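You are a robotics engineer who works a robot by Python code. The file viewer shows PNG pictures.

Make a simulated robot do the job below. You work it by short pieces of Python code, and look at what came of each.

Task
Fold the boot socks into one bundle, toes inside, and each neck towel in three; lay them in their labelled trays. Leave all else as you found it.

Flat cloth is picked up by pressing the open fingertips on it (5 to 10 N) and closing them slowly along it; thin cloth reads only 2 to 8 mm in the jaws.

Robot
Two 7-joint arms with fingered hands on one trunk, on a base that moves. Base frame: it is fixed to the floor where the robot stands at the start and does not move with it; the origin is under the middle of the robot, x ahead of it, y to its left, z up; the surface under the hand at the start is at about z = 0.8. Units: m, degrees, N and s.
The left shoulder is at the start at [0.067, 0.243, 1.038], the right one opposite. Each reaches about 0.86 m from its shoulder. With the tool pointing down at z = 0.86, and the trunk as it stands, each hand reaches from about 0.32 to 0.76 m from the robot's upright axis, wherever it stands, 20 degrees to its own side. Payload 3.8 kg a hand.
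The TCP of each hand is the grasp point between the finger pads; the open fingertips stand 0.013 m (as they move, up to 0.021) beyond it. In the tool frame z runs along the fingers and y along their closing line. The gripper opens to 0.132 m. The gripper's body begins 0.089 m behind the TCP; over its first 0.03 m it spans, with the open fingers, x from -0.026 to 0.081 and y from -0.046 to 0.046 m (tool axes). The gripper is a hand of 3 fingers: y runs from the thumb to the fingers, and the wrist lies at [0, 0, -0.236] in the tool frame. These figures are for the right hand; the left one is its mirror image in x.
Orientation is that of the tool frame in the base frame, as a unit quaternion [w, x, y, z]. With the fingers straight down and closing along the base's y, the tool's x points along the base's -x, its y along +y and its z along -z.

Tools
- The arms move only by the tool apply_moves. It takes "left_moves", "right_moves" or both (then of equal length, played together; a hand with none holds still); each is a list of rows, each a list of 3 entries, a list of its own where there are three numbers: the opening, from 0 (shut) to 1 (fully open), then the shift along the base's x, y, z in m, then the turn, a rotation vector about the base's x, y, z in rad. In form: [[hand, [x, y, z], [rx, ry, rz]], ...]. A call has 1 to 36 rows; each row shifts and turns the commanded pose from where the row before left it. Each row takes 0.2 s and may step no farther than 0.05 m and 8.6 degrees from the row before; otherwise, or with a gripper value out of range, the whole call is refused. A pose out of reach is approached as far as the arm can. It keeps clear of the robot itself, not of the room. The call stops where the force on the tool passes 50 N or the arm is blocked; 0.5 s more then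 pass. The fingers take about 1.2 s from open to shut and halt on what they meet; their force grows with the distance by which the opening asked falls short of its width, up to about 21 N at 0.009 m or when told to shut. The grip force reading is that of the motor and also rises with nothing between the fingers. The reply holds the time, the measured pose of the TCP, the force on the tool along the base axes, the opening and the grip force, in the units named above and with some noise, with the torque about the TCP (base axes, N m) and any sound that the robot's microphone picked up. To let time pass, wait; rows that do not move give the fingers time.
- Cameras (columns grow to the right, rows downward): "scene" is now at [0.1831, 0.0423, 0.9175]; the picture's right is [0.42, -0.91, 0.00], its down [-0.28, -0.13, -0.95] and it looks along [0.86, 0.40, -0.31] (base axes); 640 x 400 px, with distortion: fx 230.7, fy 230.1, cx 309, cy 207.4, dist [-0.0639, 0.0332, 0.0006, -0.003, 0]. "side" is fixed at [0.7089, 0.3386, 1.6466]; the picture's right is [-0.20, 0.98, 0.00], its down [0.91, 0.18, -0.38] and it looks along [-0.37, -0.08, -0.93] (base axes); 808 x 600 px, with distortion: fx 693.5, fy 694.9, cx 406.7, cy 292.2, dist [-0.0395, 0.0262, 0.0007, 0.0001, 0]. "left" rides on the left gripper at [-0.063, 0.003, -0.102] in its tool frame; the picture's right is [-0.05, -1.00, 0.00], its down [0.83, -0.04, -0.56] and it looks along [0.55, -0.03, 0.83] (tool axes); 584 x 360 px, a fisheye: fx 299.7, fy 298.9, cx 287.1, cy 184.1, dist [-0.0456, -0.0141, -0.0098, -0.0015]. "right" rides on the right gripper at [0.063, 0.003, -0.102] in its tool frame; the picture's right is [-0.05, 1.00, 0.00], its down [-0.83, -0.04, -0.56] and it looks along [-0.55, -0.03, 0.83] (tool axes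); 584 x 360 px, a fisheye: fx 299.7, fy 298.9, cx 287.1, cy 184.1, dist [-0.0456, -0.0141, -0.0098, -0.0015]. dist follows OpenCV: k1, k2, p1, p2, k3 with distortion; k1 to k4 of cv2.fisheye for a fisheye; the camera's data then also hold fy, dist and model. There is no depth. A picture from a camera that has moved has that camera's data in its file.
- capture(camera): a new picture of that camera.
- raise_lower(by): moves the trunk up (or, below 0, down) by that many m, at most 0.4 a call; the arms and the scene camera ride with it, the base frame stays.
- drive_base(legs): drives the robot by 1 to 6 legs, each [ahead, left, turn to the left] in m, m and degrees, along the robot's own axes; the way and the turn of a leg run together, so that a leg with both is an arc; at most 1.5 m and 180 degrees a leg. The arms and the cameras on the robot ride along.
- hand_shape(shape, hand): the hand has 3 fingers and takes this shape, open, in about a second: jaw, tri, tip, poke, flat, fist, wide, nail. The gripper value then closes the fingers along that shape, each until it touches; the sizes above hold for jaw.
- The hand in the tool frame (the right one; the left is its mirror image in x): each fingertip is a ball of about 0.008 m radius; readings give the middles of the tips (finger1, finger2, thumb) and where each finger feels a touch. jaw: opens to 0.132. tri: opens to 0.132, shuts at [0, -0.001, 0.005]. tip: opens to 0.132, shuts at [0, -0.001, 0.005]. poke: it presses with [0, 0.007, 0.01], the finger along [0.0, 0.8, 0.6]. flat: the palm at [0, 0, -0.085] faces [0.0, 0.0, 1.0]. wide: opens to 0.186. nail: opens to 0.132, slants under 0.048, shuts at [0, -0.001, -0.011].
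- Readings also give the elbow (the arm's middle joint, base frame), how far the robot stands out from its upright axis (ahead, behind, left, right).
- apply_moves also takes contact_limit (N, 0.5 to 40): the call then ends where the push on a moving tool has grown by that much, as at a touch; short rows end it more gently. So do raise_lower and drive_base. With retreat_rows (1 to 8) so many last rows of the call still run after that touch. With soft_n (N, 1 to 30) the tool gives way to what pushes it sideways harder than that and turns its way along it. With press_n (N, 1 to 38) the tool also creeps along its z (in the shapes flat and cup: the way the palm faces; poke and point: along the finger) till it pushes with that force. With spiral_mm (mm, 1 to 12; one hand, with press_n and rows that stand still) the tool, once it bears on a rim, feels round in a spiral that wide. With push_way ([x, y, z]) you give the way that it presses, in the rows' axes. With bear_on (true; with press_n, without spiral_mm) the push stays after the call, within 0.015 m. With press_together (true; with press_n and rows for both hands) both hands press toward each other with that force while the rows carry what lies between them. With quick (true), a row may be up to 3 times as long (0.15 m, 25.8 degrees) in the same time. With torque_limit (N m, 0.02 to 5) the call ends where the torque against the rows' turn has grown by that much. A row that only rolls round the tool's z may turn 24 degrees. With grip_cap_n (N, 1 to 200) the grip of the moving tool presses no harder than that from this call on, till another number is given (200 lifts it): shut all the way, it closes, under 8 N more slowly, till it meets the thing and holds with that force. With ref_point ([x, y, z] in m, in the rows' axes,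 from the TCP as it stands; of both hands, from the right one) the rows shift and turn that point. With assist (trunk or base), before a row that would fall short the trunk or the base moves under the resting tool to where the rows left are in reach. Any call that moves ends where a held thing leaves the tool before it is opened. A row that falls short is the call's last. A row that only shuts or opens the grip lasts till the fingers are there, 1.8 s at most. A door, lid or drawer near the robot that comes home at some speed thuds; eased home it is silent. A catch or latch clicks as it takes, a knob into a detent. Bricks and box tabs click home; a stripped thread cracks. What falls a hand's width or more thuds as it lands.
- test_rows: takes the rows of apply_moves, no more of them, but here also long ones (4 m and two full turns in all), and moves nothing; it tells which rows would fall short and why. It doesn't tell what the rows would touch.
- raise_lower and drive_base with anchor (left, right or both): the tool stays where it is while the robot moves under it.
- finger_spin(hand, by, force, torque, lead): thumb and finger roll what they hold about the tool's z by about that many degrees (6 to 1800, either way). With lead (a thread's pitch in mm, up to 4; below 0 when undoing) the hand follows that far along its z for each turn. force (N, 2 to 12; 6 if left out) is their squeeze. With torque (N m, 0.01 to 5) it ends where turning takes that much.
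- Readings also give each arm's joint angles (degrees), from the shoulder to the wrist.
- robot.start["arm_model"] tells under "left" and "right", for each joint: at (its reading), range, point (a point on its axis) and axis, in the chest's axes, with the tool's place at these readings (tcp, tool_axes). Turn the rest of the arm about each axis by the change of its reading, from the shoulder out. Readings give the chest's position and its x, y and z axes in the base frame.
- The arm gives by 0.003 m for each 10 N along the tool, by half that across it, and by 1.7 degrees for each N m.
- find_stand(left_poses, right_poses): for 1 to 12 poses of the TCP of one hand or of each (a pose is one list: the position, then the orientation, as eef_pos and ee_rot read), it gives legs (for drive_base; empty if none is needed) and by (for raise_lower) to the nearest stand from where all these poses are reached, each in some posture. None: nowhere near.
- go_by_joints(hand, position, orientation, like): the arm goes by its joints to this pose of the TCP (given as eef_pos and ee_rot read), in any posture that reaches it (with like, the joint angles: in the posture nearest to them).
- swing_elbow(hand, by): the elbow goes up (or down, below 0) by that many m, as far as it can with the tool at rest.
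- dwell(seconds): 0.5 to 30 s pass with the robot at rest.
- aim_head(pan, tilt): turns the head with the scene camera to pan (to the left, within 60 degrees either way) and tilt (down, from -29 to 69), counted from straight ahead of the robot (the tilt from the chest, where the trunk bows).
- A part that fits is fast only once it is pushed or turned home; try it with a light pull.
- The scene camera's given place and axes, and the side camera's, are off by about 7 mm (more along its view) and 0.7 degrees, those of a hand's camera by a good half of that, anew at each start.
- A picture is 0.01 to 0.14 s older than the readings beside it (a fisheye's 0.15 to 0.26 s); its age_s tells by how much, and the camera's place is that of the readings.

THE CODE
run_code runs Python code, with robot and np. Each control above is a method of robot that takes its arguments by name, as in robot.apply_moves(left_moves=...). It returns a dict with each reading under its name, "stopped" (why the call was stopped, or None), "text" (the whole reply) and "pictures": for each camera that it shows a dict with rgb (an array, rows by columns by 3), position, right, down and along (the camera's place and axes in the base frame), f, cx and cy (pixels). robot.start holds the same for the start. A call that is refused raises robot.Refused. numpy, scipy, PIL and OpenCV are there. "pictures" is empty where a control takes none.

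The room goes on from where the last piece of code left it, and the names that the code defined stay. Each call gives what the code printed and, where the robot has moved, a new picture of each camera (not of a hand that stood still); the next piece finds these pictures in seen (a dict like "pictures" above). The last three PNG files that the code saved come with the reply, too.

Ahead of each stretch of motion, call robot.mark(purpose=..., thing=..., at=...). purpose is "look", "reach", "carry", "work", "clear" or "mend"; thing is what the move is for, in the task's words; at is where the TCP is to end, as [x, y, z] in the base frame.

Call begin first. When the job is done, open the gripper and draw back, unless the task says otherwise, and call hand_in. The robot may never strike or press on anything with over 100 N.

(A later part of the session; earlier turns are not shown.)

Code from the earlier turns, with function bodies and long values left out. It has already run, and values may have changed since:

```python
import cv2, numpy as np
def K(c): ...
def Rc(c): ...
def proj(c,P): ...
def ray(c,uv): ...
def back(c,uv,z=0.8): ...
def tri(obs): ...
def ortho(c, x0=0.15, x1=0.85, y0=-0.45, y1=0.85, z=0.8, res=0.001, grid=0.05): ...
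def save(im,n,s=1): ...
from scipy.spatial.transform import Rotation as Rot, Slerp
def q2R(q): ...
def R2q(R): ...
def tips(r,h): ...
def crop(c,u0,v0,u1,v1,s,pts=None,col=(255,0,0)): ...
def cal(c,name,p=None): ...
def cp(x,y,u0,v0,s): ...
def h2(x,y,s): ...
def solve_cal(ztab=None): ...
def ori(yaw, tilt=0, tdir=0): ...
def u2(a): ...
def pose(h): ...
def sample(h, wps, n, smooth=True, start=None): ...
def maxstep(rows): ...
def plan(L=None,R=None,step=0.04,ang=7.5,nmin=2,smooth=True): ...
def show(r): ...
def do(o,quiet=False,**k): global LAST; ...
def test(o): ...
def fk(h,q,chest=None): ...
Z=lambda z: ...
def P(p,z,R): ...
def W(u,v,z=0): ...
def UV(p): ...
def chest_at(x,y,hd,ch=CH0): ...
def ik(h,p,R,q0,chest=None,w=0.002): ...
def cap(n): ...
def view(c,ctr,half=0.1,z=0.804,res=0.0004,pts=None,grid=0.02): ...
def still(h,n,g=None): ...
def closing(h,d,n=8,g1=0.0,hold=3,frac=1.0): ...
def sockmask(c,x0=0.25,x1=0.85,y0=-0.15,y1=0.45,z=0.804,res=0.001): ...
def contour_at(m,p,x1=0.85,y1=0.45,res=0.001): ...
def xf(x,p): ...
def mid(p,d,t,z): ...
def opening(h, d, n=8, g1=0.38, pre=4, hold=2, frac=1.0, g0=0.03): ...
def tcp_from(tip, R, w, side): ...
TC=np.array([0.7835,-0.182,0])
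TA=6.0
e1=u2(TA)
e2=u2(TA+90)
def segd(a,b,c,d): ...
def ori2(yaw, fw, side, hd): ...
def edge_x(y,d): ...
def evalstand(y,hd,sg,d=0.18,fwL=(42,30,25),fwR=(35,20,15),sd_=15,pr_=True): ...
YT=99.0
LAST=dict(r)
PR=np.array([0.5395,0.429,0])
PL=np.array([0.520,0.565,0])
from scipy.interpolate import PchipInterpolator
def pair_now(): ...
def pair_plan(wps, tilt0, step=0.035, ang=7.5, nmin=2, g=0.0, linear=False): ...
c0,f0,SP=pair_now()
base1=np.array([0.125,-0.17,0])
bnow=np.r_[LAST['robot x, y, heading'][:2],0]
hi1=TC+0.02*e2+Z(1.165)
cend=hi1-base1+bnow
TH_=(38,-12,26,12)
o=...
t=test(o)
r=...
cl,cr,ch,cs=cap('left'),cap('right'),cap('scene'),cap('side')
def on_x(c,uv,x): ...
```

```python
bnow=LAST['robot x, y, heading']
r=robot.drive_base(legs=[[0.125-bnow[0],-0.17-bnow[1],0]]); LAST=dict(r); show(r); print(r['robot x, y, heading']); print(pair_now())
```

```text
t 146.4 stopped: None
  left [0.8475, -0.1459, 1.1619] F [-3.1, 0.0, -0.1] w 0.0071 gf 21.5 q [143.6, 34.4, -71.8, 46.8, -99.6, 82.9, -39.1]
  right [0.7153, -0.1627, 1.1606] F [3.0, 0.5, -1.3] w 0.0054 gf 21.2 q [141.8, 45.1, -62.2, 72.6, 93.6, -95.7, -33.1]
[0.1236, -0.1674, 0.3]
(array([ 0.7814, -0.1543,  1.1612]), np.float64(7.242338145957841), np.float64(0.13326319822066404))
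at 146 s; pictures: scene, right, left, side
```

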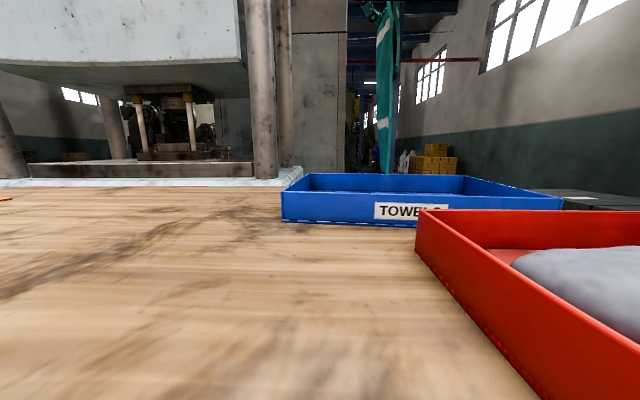

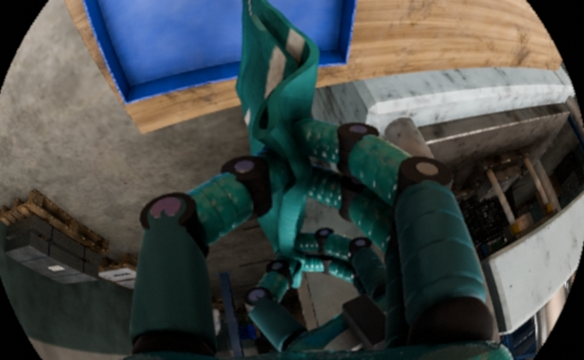

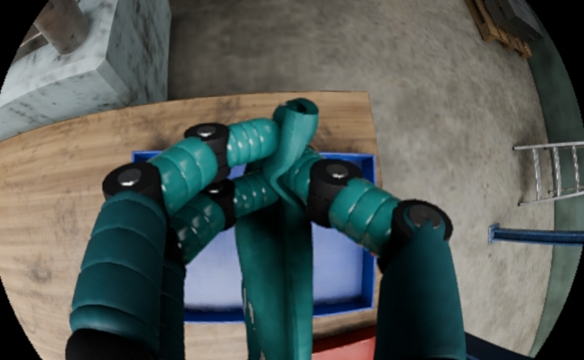

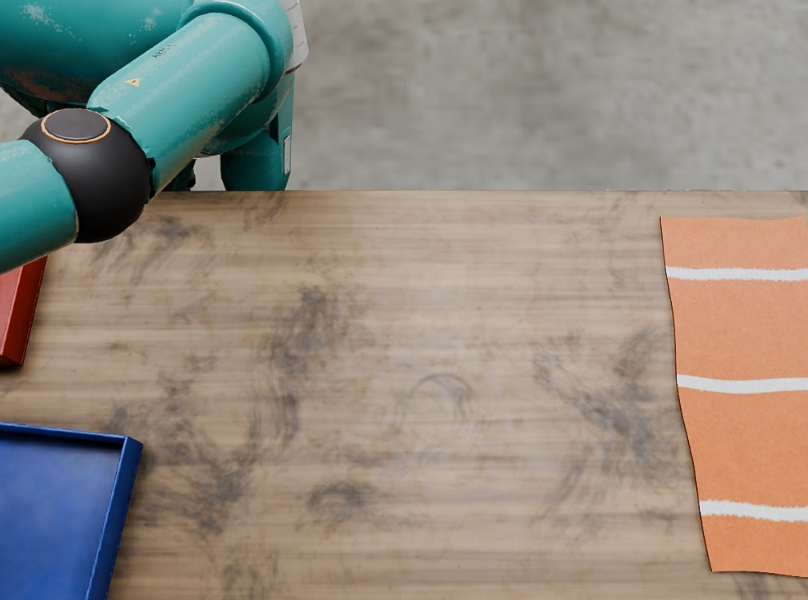

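```python
TC=np.array([0.782,-0.181,0])
def TP(a,z,b=0): return TC+a*e2+b*e1+Z(z)
robot.mark(purpose="work",thing="teal neck towel, fold in three into the tray",at=TP(.028,.83).tolist())
T1=(27,-12,14,12)
o=pair_plan([(.22,TP(.012,1.112),TA,.131,(36,-12,24,12)),(.30,TP(.019,1.099),TA,.131,(35,-12,23,12)),(.40,TP(.042,1.086),TA,.131,(34,-12,22,12)),(1,TP(.162,.966),TA,.132,T1)],TH_,step=0.016)
t=test(o)
if 'short' not in t['text']: r=do(o)
cl,cr,ch,cs=cap('left'),cap('right'),cap('scene'),cap('side')
save(crop(ch,250,60,480,240,4),'a.png')
```

```text
20 rows: every row is in reach
left fingertips at the last pose, as now bent (base frame): [[0.842, -0.005, 0.967], [0.821, -0.01, 0.957], [0.832, -0.022, 0.966]]
right fingertips at the last pose, as now bent (base frame): [[0.687, -0.022, 0.962], [0.71, -0.018, 0.967], [0.7, -0.035, 0.962]]
t 151.4 stopped: None
  left [0.8303, -0.0148, 0.9661] F [0.0, 0.8, 0.1] w 0.007 gf 20.7 q [120.2, 58.4, -71.2, 77.4, -96.3, 74.5, -36.4]
  right [0.6997, -0.028, 0.9659] F [1.4, -0.1, -0.4] w 0.0054 gf 21.6 q [129.7, 25.1, -69.0, 66.9, 90.0, -84.4, -24.2]
at 152 s; pictures: scene, right, left, side, a.png
```

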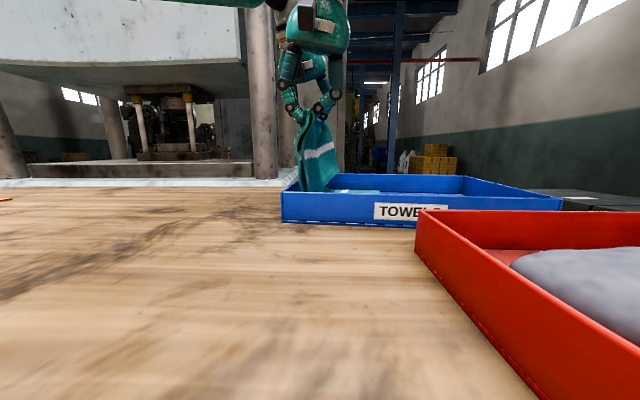

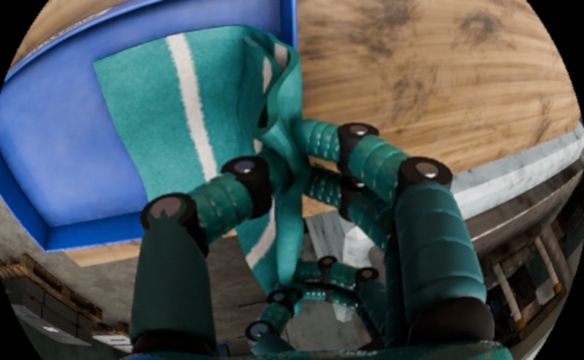

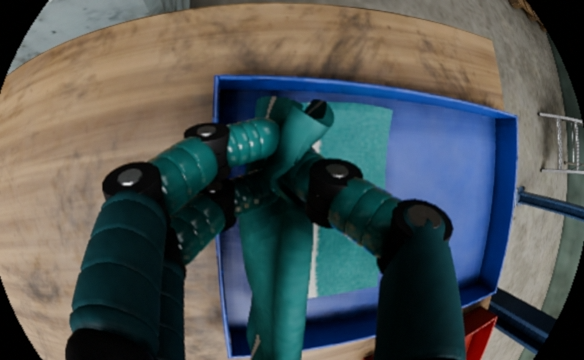

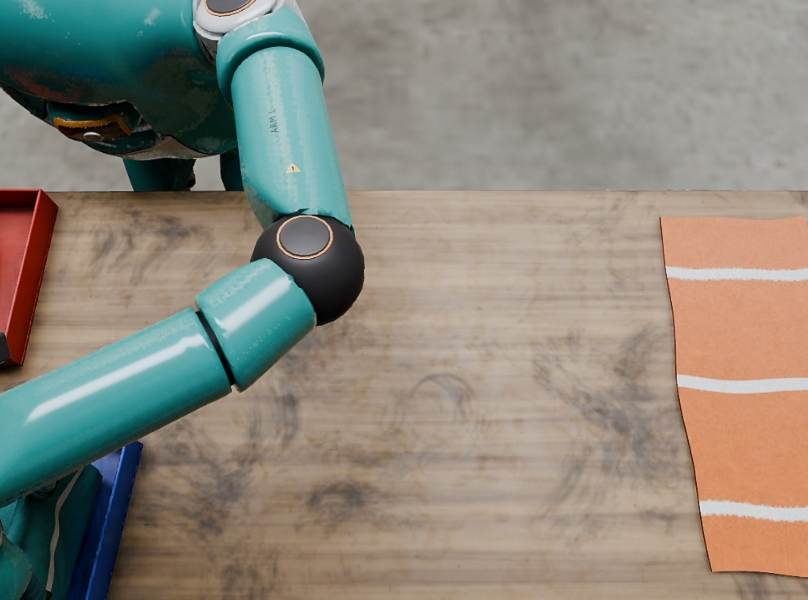

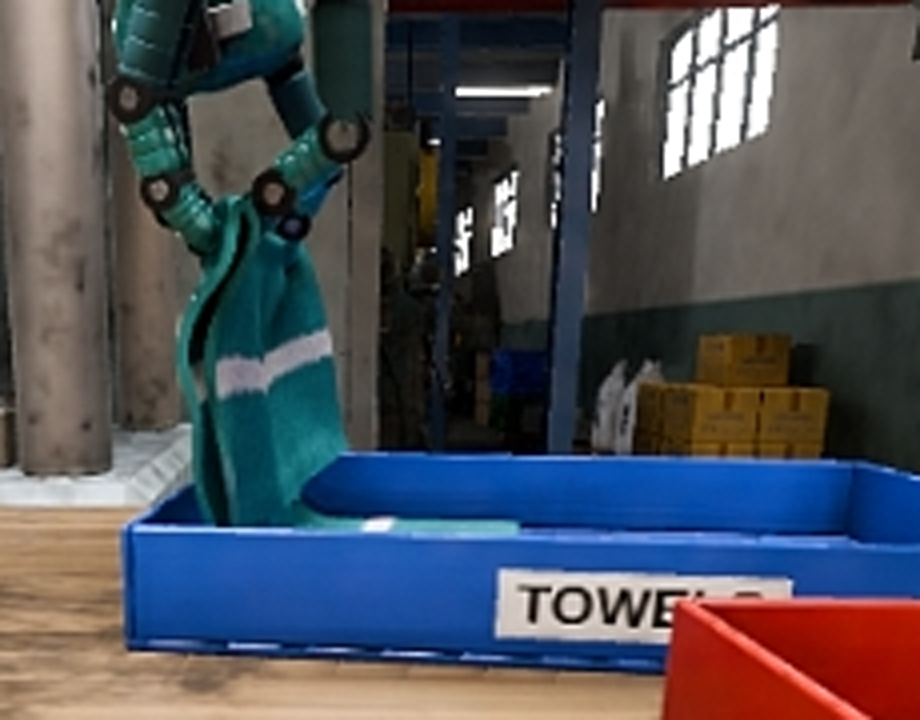

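```python
def tray_view(c,z=.808,res=0.0005,a0=-0.21,a1=0.21,b0=-0.15,b1=0.15,grid=0.02):
    A,B=np.meshgrid(np.arange(a1,a0,-res),np.arange(b1,b0,-res))
    Pp=TC+A.reshape(-1,1)*e2+B.reshape(-1,1)*e1+Z(z)
    uv=proj(c,Pp).reshape(A.shape+(2,)).astype(np.float32)
    im=cv2.remap(np.ascontiguousarray(c['rgb']),uv[...,0],uv[...,1],cv2.INTER_CUBIC); o=im.copy()
    for a in np.arange(np.ceil(a0/grid)*grid,a1,grid):
        q=int(round((a1-a)/res)); cv2.line(o,(q,0),(q,o.shape[0]),(255,255,0),1)
        for I in(im,o): cv2.putText(I,'%d'%round(a*100),(q+2,12),0,0.4,(255,255,255),1)
    for b in np.arange(np.ceil(b0/grid)*grid,b1,grid):
        q=int(round((b1-b)/res)); cv2.line(o,(0,q),(o.shape[1],q),(255,255,0),1)
        for I in(im,o): cv2.putText(I,'%d'%round(b*100),(2,q-2),0,0.4,(255,255,255),1)
    return cv2.addWeighted(im,0.75,o,0.25,0)
def AB(p): p=np.asarray(p).reshape(-1,3); d=p-TC; return np.c_[d@e2,d@e1,p[:,2]]
save(np.hstack([tray_view(cl,a0=-.08),tray_view(cr,a0=-.08)]),'a.png')
save(np.hstack([crop(cr,150,0,330,300,3),crop(cl,220,60,400,360,3),crop(cs,0,420,150,600,5)]),'b.png')
```

```text
at 152 s; pictures: a.png, b.png
```

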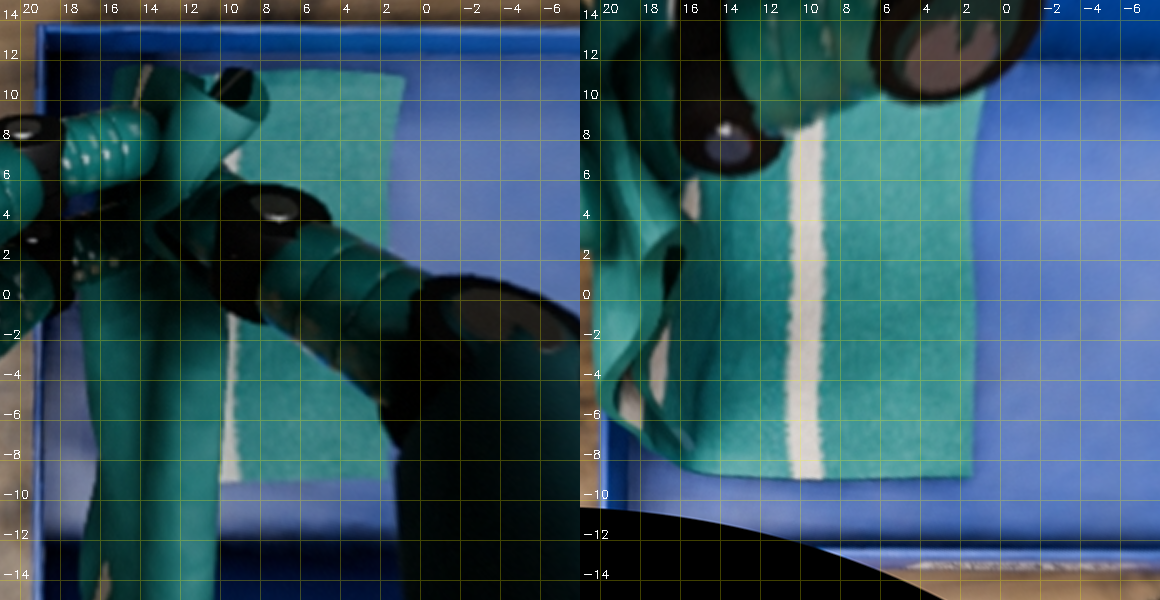

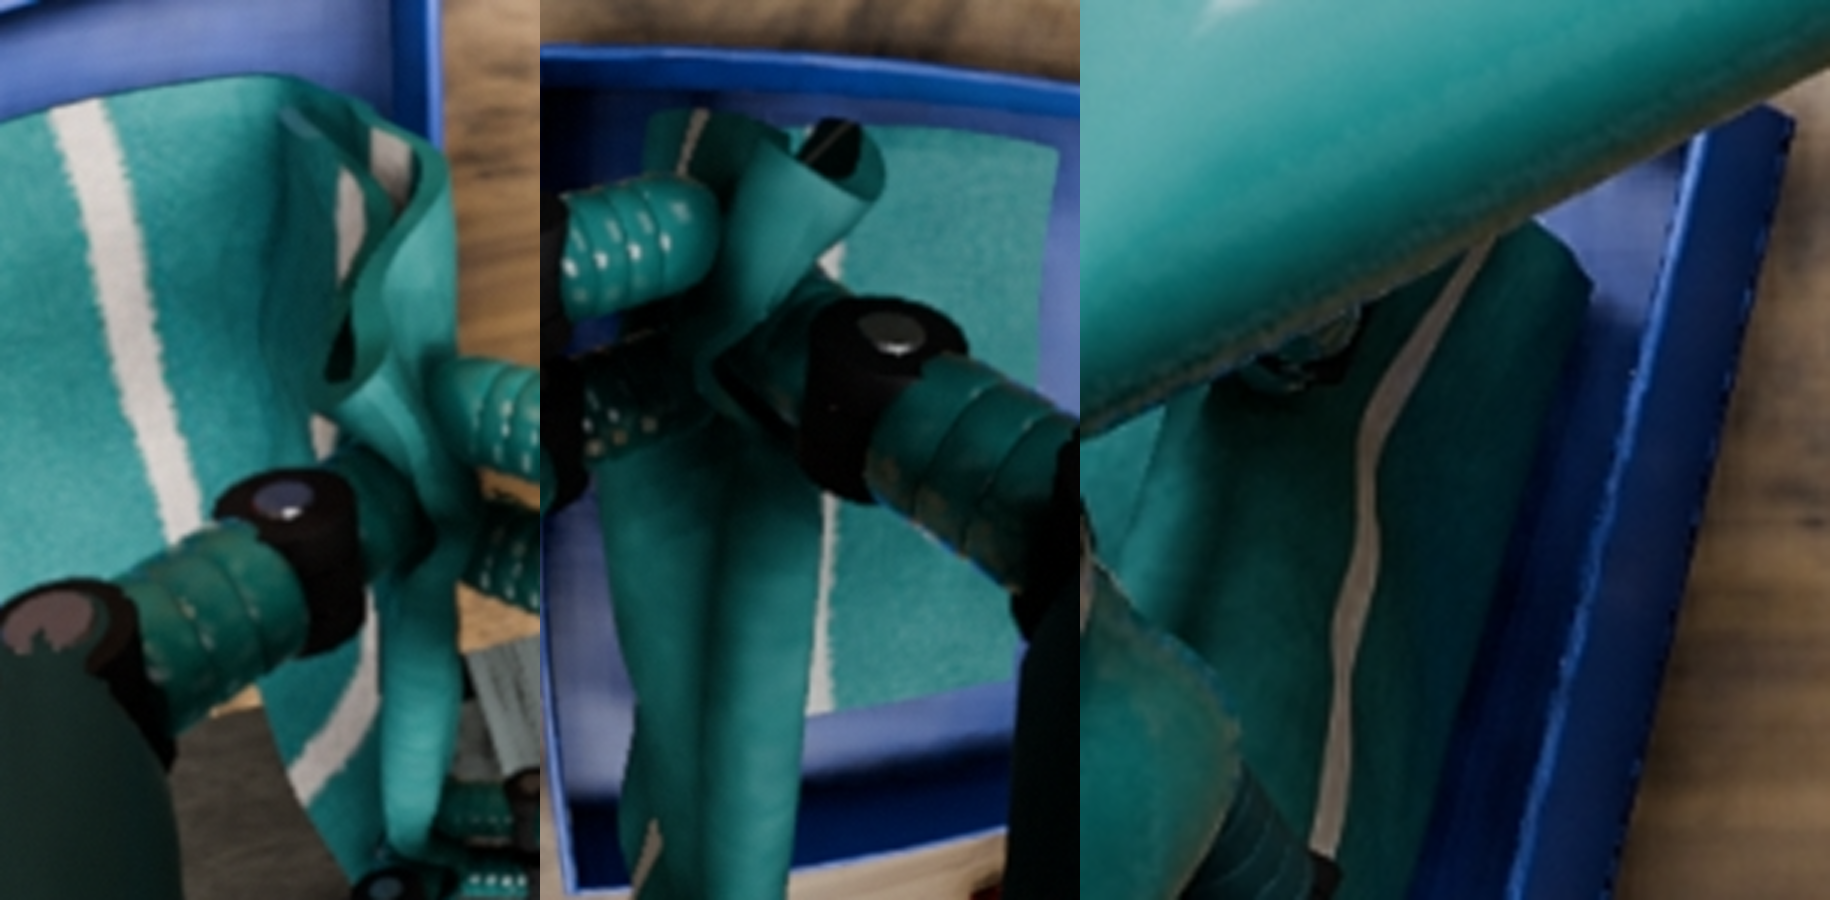

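```python
T2=(12,2,3,14)
o=pair_plan([(1,TP(.160,.950,.006),TA,.1345,T2)],T1,step=0.016,ang=5,nmin=4)
t=test(o)
if 'short' not in t['text']: r=do(o)
cl,cr,ch,cs=cap('left'),cap('right'),cap('scene'),cap('side')
save(np.hstack([crop(cr,150,0,330,300,3),crop(cl,200,0,380,300,3),crop(ch,270,60,390,240,5)]),'b.png')
```

```text
5 rows: every row is in reach
left fingertips at the last pose, as now bent (base frame): [[0.85, -0.005, 0.95], [0.827, -0.008, 0.945], [0.84, -0.021, 0.948]]
right fingertips at the last pose, as now bent (base frame): [[0.691, -0.023, 0.947], [0.714, -0.019, 0.949], [0.704, -0.036, 0.946]]
t 154.0 stopped: None
  left [0.8372, -0.0148, 0.9497] F [-1.4, 0.2, 0.0] w 0.0067 gf 20.5 q [126.5, 40.1, -76.5, 45.2, -92.4, 91.5, -51.6]
  right [0.702, -0.0286, 0.9506] F [2.7, 0.4, 0.8] w 0.0051 gf 21.4 q [128.2, 19.8, -66.1, 50.9, 97.0, -89.5, -35.3]
at 155 s; pictures: scene, right, left, side, b.png
```

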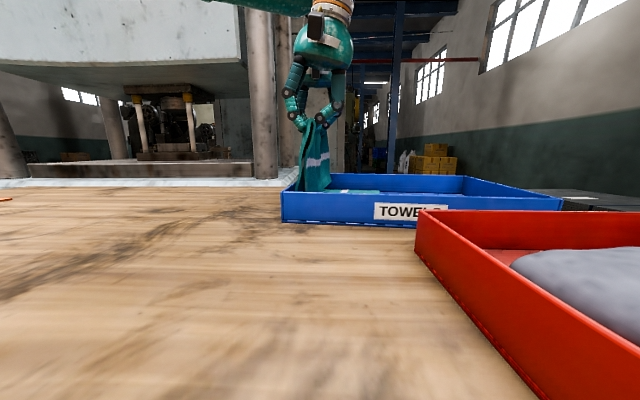

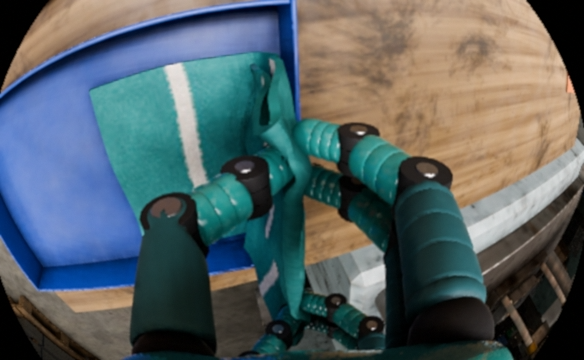

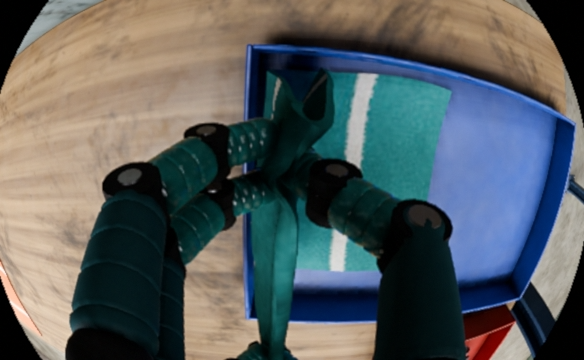

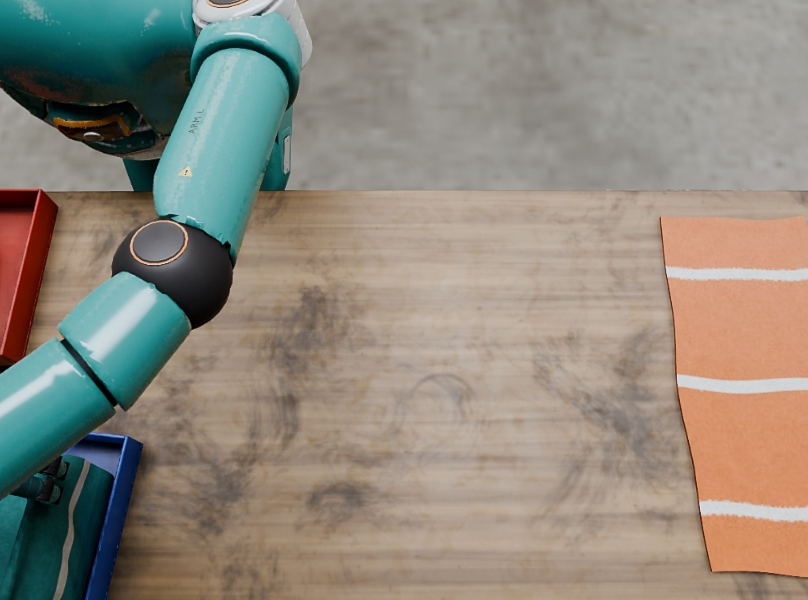

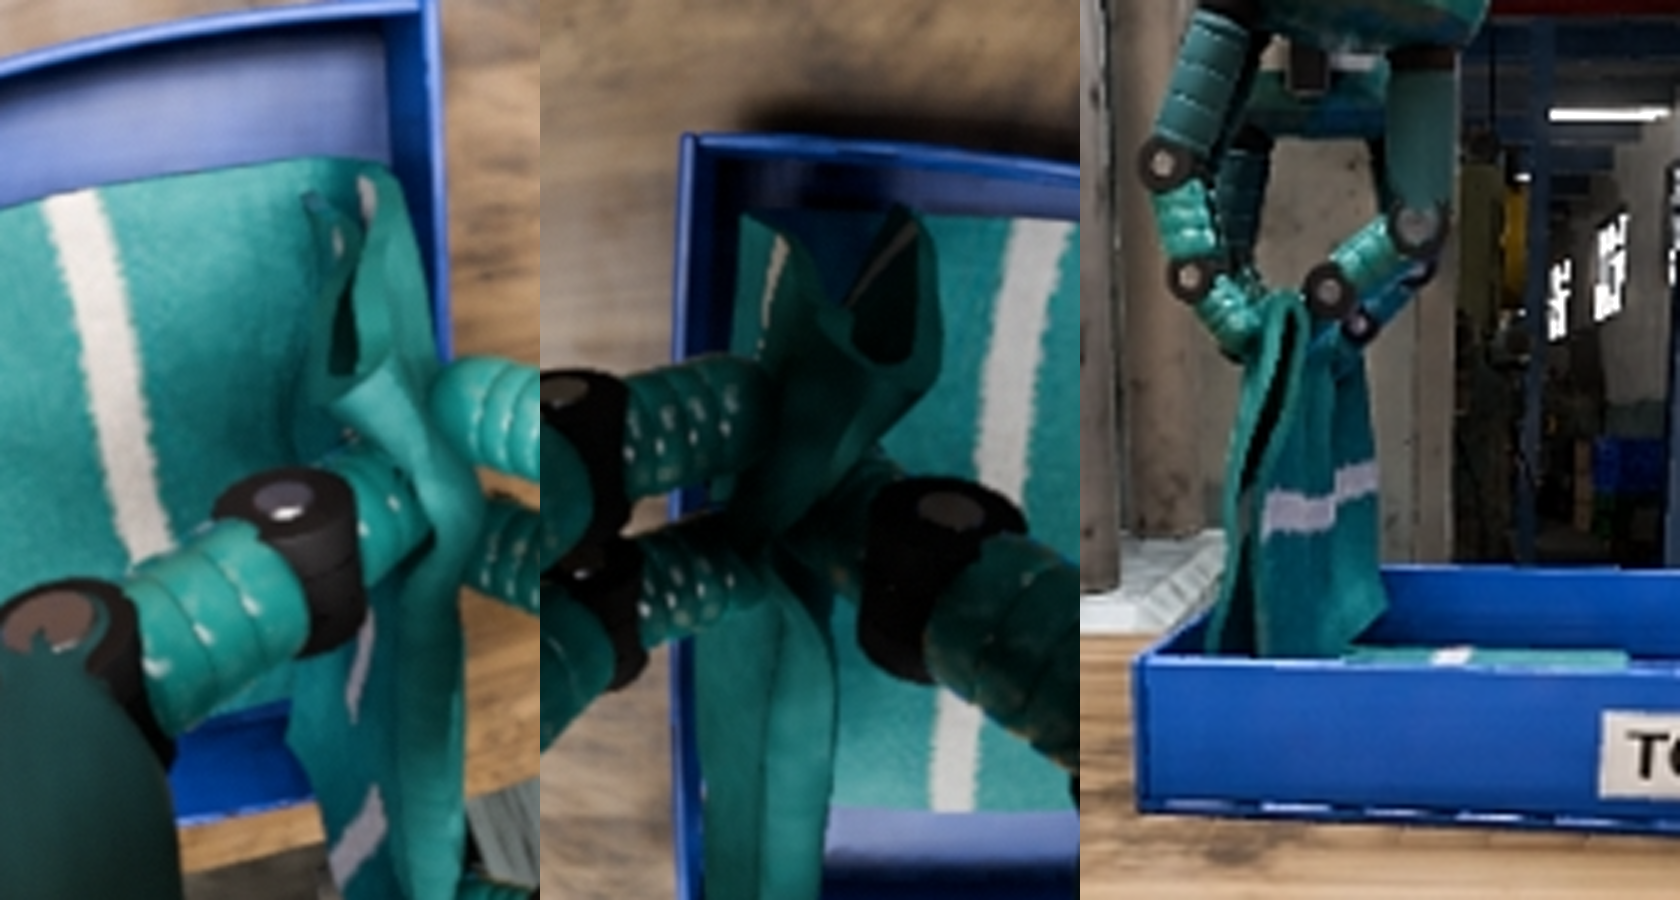

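```python
print(AB(tri([(ch,[331.6,182]),(cr,[246,246])])))
for z in (.81,.82,.83): print(z,AB(back(cr,[[251.7,66]],z)),AB(back(cl,[[321,69]],z)))
print(AB(pose('left')[0]),AB(pose('right')[0]))
```

```text
[[0.1279 0.1158 0.8271]]
0.81 [[ 0.1611 -0.0748  0.81  ]] [[0.1353 0.1136 0.81  ]]
0.82 [[ 0.1599 -0.0773  0.82  ]] [[0.1362 0.1134 0.82  ]]
0.83 [[ 0.1588 -0.0797  0.83  ]] [[0.1371 0.1133 0.83  ]]
[[0.1595 0.0723 0.9497]] [[ 0.1599 -0.0636  0.9506]]
at 155 s; pictures: none, as the robot has not moved
```

```python
T3=(20,3,5,18)
o=pair_plan([(.16,TP(.162,.936,.007),TA+3,.1335,(12,3,3,14)),(.33,TP(.136,.929,.008),TA+2.5,.1335,(13,4,3,16)),(.55,TP(.10,.904,.008),TA+1,.1335,(15,4,4,17)),(.8,TP(.06,.868,.008),TA,.133,(18,3,5,18)),(1,TP(.034,.839,.008),TA-1,.133,T3)],T2,step=0.014)
t=test(o)
if 'short' not in t['text']: r=do(o)
cl,cr,ch,cs=cap('left'),cap('right'),cap('scene'),cap('side')
save(np.vstack([crop(cr,150,0,550,260,3),crop(cl,50,0,450,260,3)]),'b.png')
save(tray_view(cs,z=.815,a0=-.02),'a.png')
```

```text
16 rows: every row is in reach
left fingertips at the last pose, as now bent (base frame): [[0.866, -0.131, 0.841], [0.843, -0.133, 0.833], [0.856, -0.147, 0.837]]
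right fingertips at the last pose, as now bent (base frame): [[0.709, -0.145, 0.836], [0.733, -0.142, 0.838], [0.722, -0.159, 0.834]]
t 158.4 stopped: None
  left [0.8532, -0.1403, 0.8395] F [-1.4, 0.6, -0.7] w 0.0067 gf 21.0 q [121.4, 22.2, -81.4, 39.1, -101.1, 77.2, -39.9]
  right [0.722, -0.1529, 0.8385] F [0.1, -0.4, 0.4] w 0.005 gf 21.0 q [109.7, 41.4, -66.4, 77.2, 92.6, -77.5, -35.9]
at 158 s; pictures: scene, right, left, side, b.png, a.png
```

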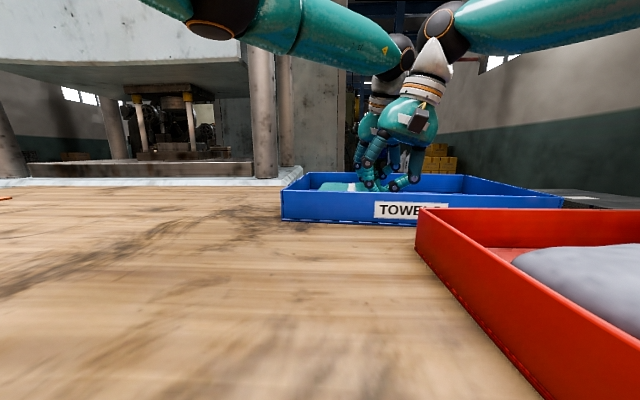

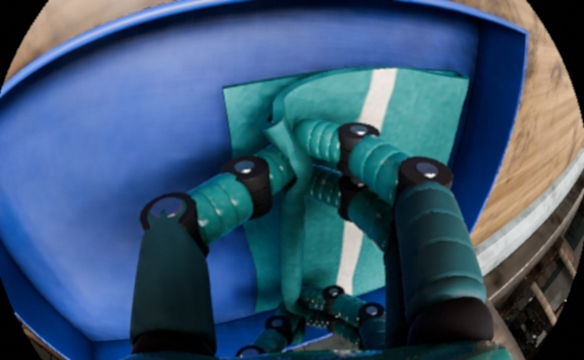

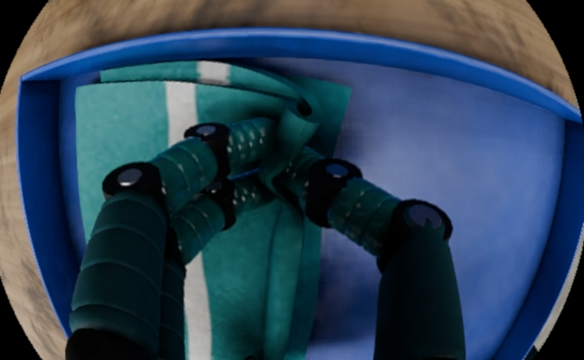

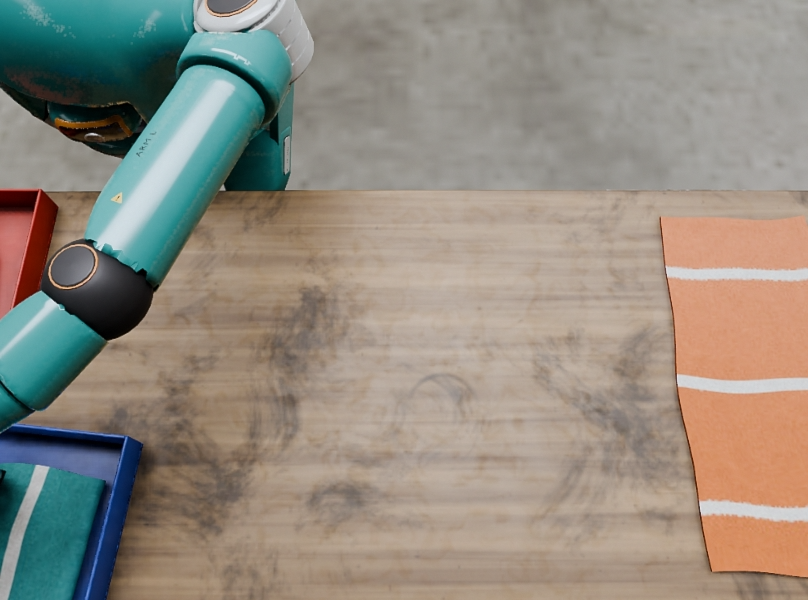

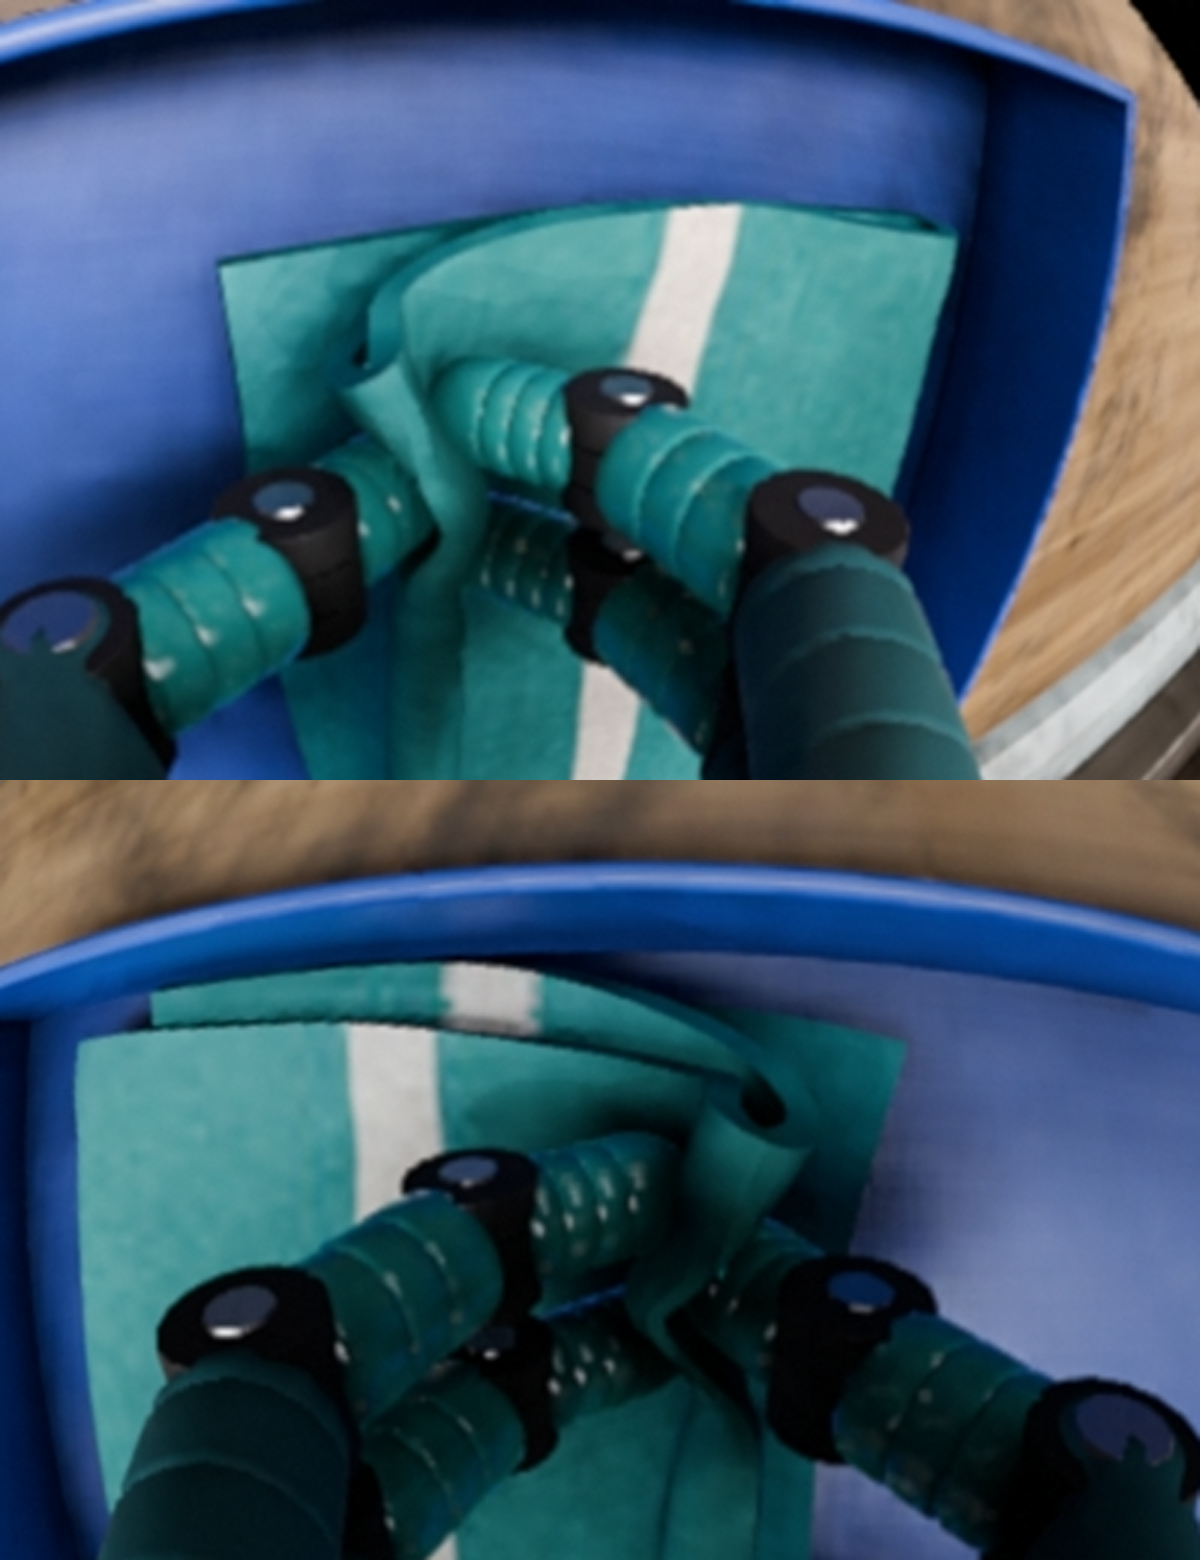

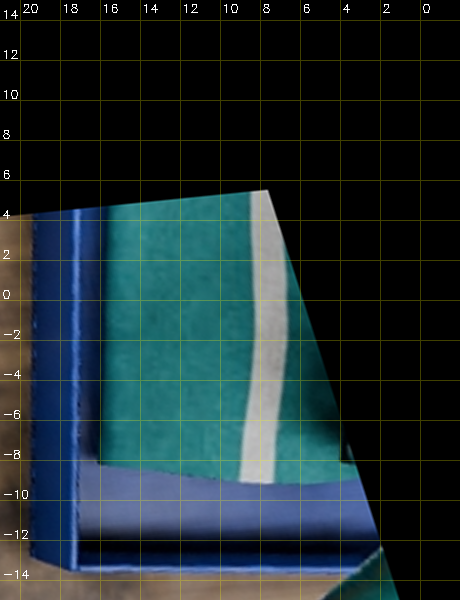

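```python
robot.mark(purpose="clear",thing="teal neck towel",at=TP(.03,.94).tolist())
def both(wps,step=0.035,ang=7.5,nmin=2):
    # wps: (t, centre, phi, spacing, tilts, grip)
    L=[(t,c+s/2*u2(f),ori2(f,T[0],T[1],TA),g) for t,c,f,s,T,g in wps]
    R=[(t,c-s/2*u2(f),ori2(f,T[2],T[3],TA),g) for t,c,f,s,T,g in wps]
    return plan(L=L,R=R,step=step,ang=ang,nmin=nmin)
T4=(24,-4,8,14)
o=both([(.125,TP(.031,.834,.008),TA-1,.133,T3,0),(.25,TP(.027,.834,.008),TA-1,.133,T3,.1),(.5,TP(.017,.837,.008),TA-1,.133,T3,.26),(.67,TP(.011,.856,.008),TA-1,.133,T3,.30),(1,TP(.025,.94,.0),TA,.14,T4,.34)],step=0.04,nmin=12)
t=test(o)
if 'short' not in t['text']: r=do(o)
cl,cr,ch,cs=cap('left'),cap('right'),cap('scene'),cap('side')
save(np.hstack([tray_view(cl,z=.816,a0=-.08),tray_view(cr,z=.816,a0=-.08)]),'a.png')
```

```text
12 rows: every row is in reach
left fingertips at the last pose, as now bent (base frame): [[0.861, -0.139, 0.941], [0.84, -0.143, 0.932], [0.851, -0.156, 0.938]]
right fingertips at the last pose, as now bent (base frame): [[0.697, -0.156, 0.936], [0.72, -0.153, 0.94], [0.71, -0.169, 0.937]]
t 161.3 stopped: None
  left [0.8489, -0.1474, 0.9416] F [0.4, 0.3, 0.0] w 0.0457 gf 0.0 q [127.0, 30.9, -77.4, 51.2, -98.9, 78.8, -35.2]
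  right [0.7085, -0.1624, 0.939] F [-0.2, -0.1, 0.5] w 0.0433 gf 0.0 q [119.4, 44.9, -65.4, 81.3, 95.4, -85.9, -31.8]
at 161 s; pictures: scene, right, left, side, a.png
```

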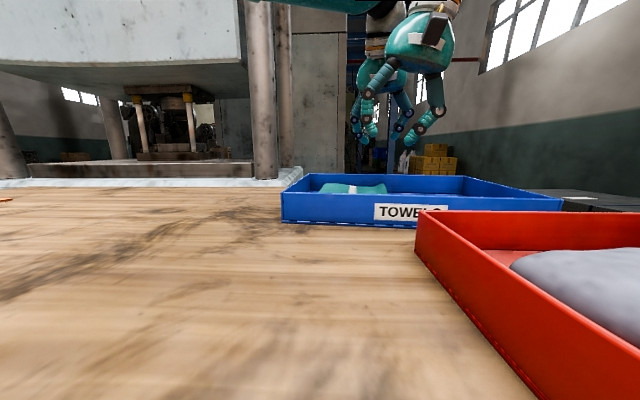

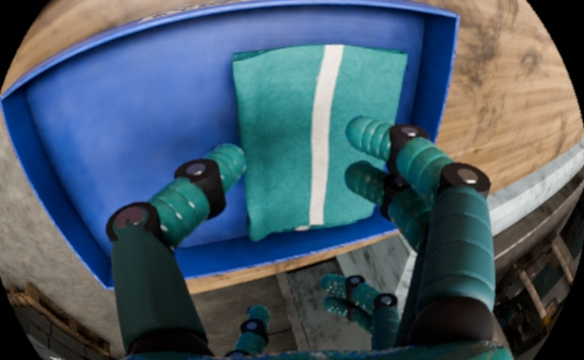

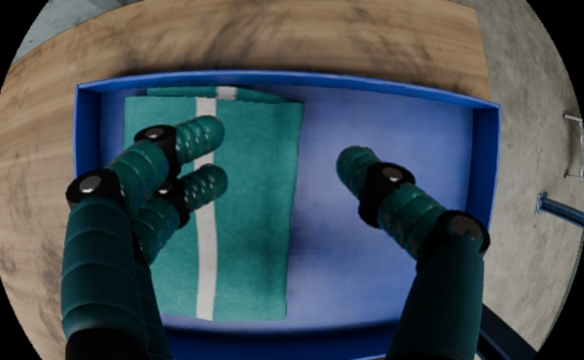

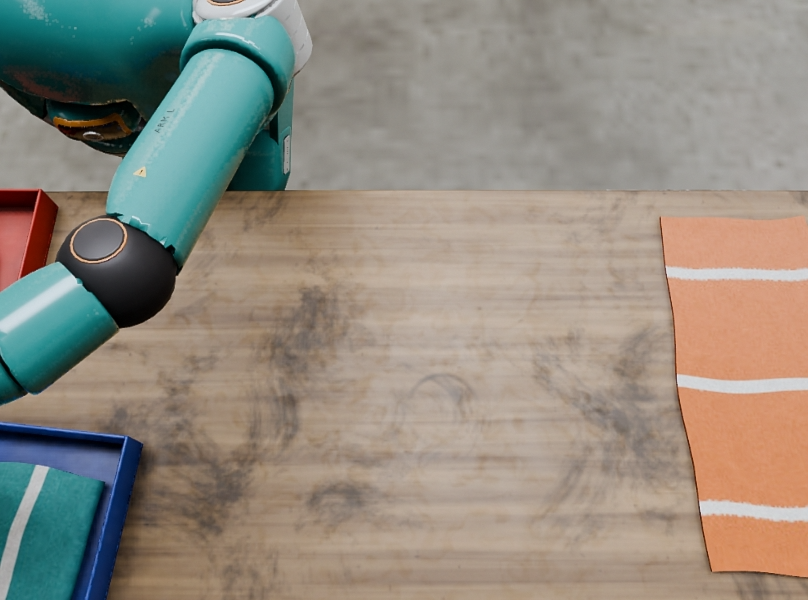

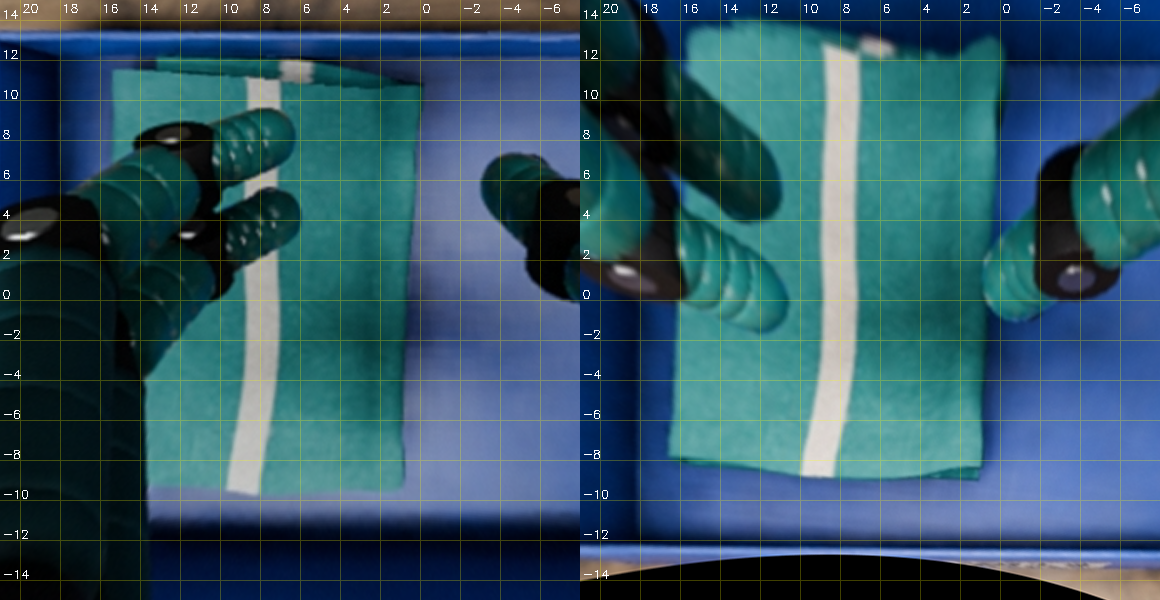

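```python
OC=np.array([0.324,0.712,0])
robot.mark(purpose="reach",thing="orange neck towel",at=[0.324,0.712,0.816])
bnow=LAST['robot x, y, heading']; dlt=Rot.from_euler('z',-bnow[2],degrees=True).apply([-0.115-bnow[0],0.57-bnow[1],0])
r=robot.drive_base(legs=[[float(dlt[0]),float(dlt[1]),0]]); LAST=dict(r); show(r); print(r['robot x, y, heading'])
o=pair_plan([(.75,OC+np.array([0.02,-.015,.895]),92,.14,(3,0,1,2)),(1,OC+Z(.848),101,.137,(0,0,0,0))],T4,step=0.045,ang=8,g=0.34)
t=test(o)
if 'short' not in t['text']: r=do(o)
cl,cr=cap('left'),cap('right')
save(np.hstack([view(cl,OC+[-.03,0.02,0],0.16,.804,0.00045,pts=tips(LAST,'left')),view(cr,OC+[-.03,-.02,0],0.16,.804,0.00045,pts=tips(LAST,'right'))]),'a.png')
```

```text
t 168.2 stopped: None
  left [0.6116, 0.5841, 0.9408] F [-0.1, -0.1, 0.0] w 0.0456 gf 0.0 q [126.9, 30.9, -77.4, 51.0, -98.9, 78.7, -35.3]
  right [0.4733, 0.5691, 0.9379] F [0.4, -0.7, 0.2] w 0.0433 gf 0.0 q [119.3, 44.9, -65.4, 81.4, 95.4, -85.9, -31.8]
[-0.1151, 0.5669, 0.2]
22 rows: every row is in reach
left fingertips at the last pose, as now bent (base frame): [[0.28, 0.785, 0.842], [0.284, 0.762, 0.842], [0.343, 0.785, 0.843]]
right fingertips at the last pose, as now bent (base frame): [[0.308, 0.627, 0.844], [0.303, 0.651, 0.844], [0.365, 0.651, 0.845]]
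t 173.1 stopped: None
  left [0.311, 0.7798, 0.8473] F [-0.4, 0.6, 0.1] w 0.0456 gf 0.1 q [109.4, 80.7, -74.3, 125.7, -83.0, 84.7, 80.5]
  right [0.335, 0.6443, 0.8487] F [-0.1, -0.6, -0.1] w 0.0433 gf 0.0 q [118.1, 28.3, -72.0, 91.8, 91.3, -92.9, -101.5]
at 173 s; pictures: scene, right, left, side, a.png
```

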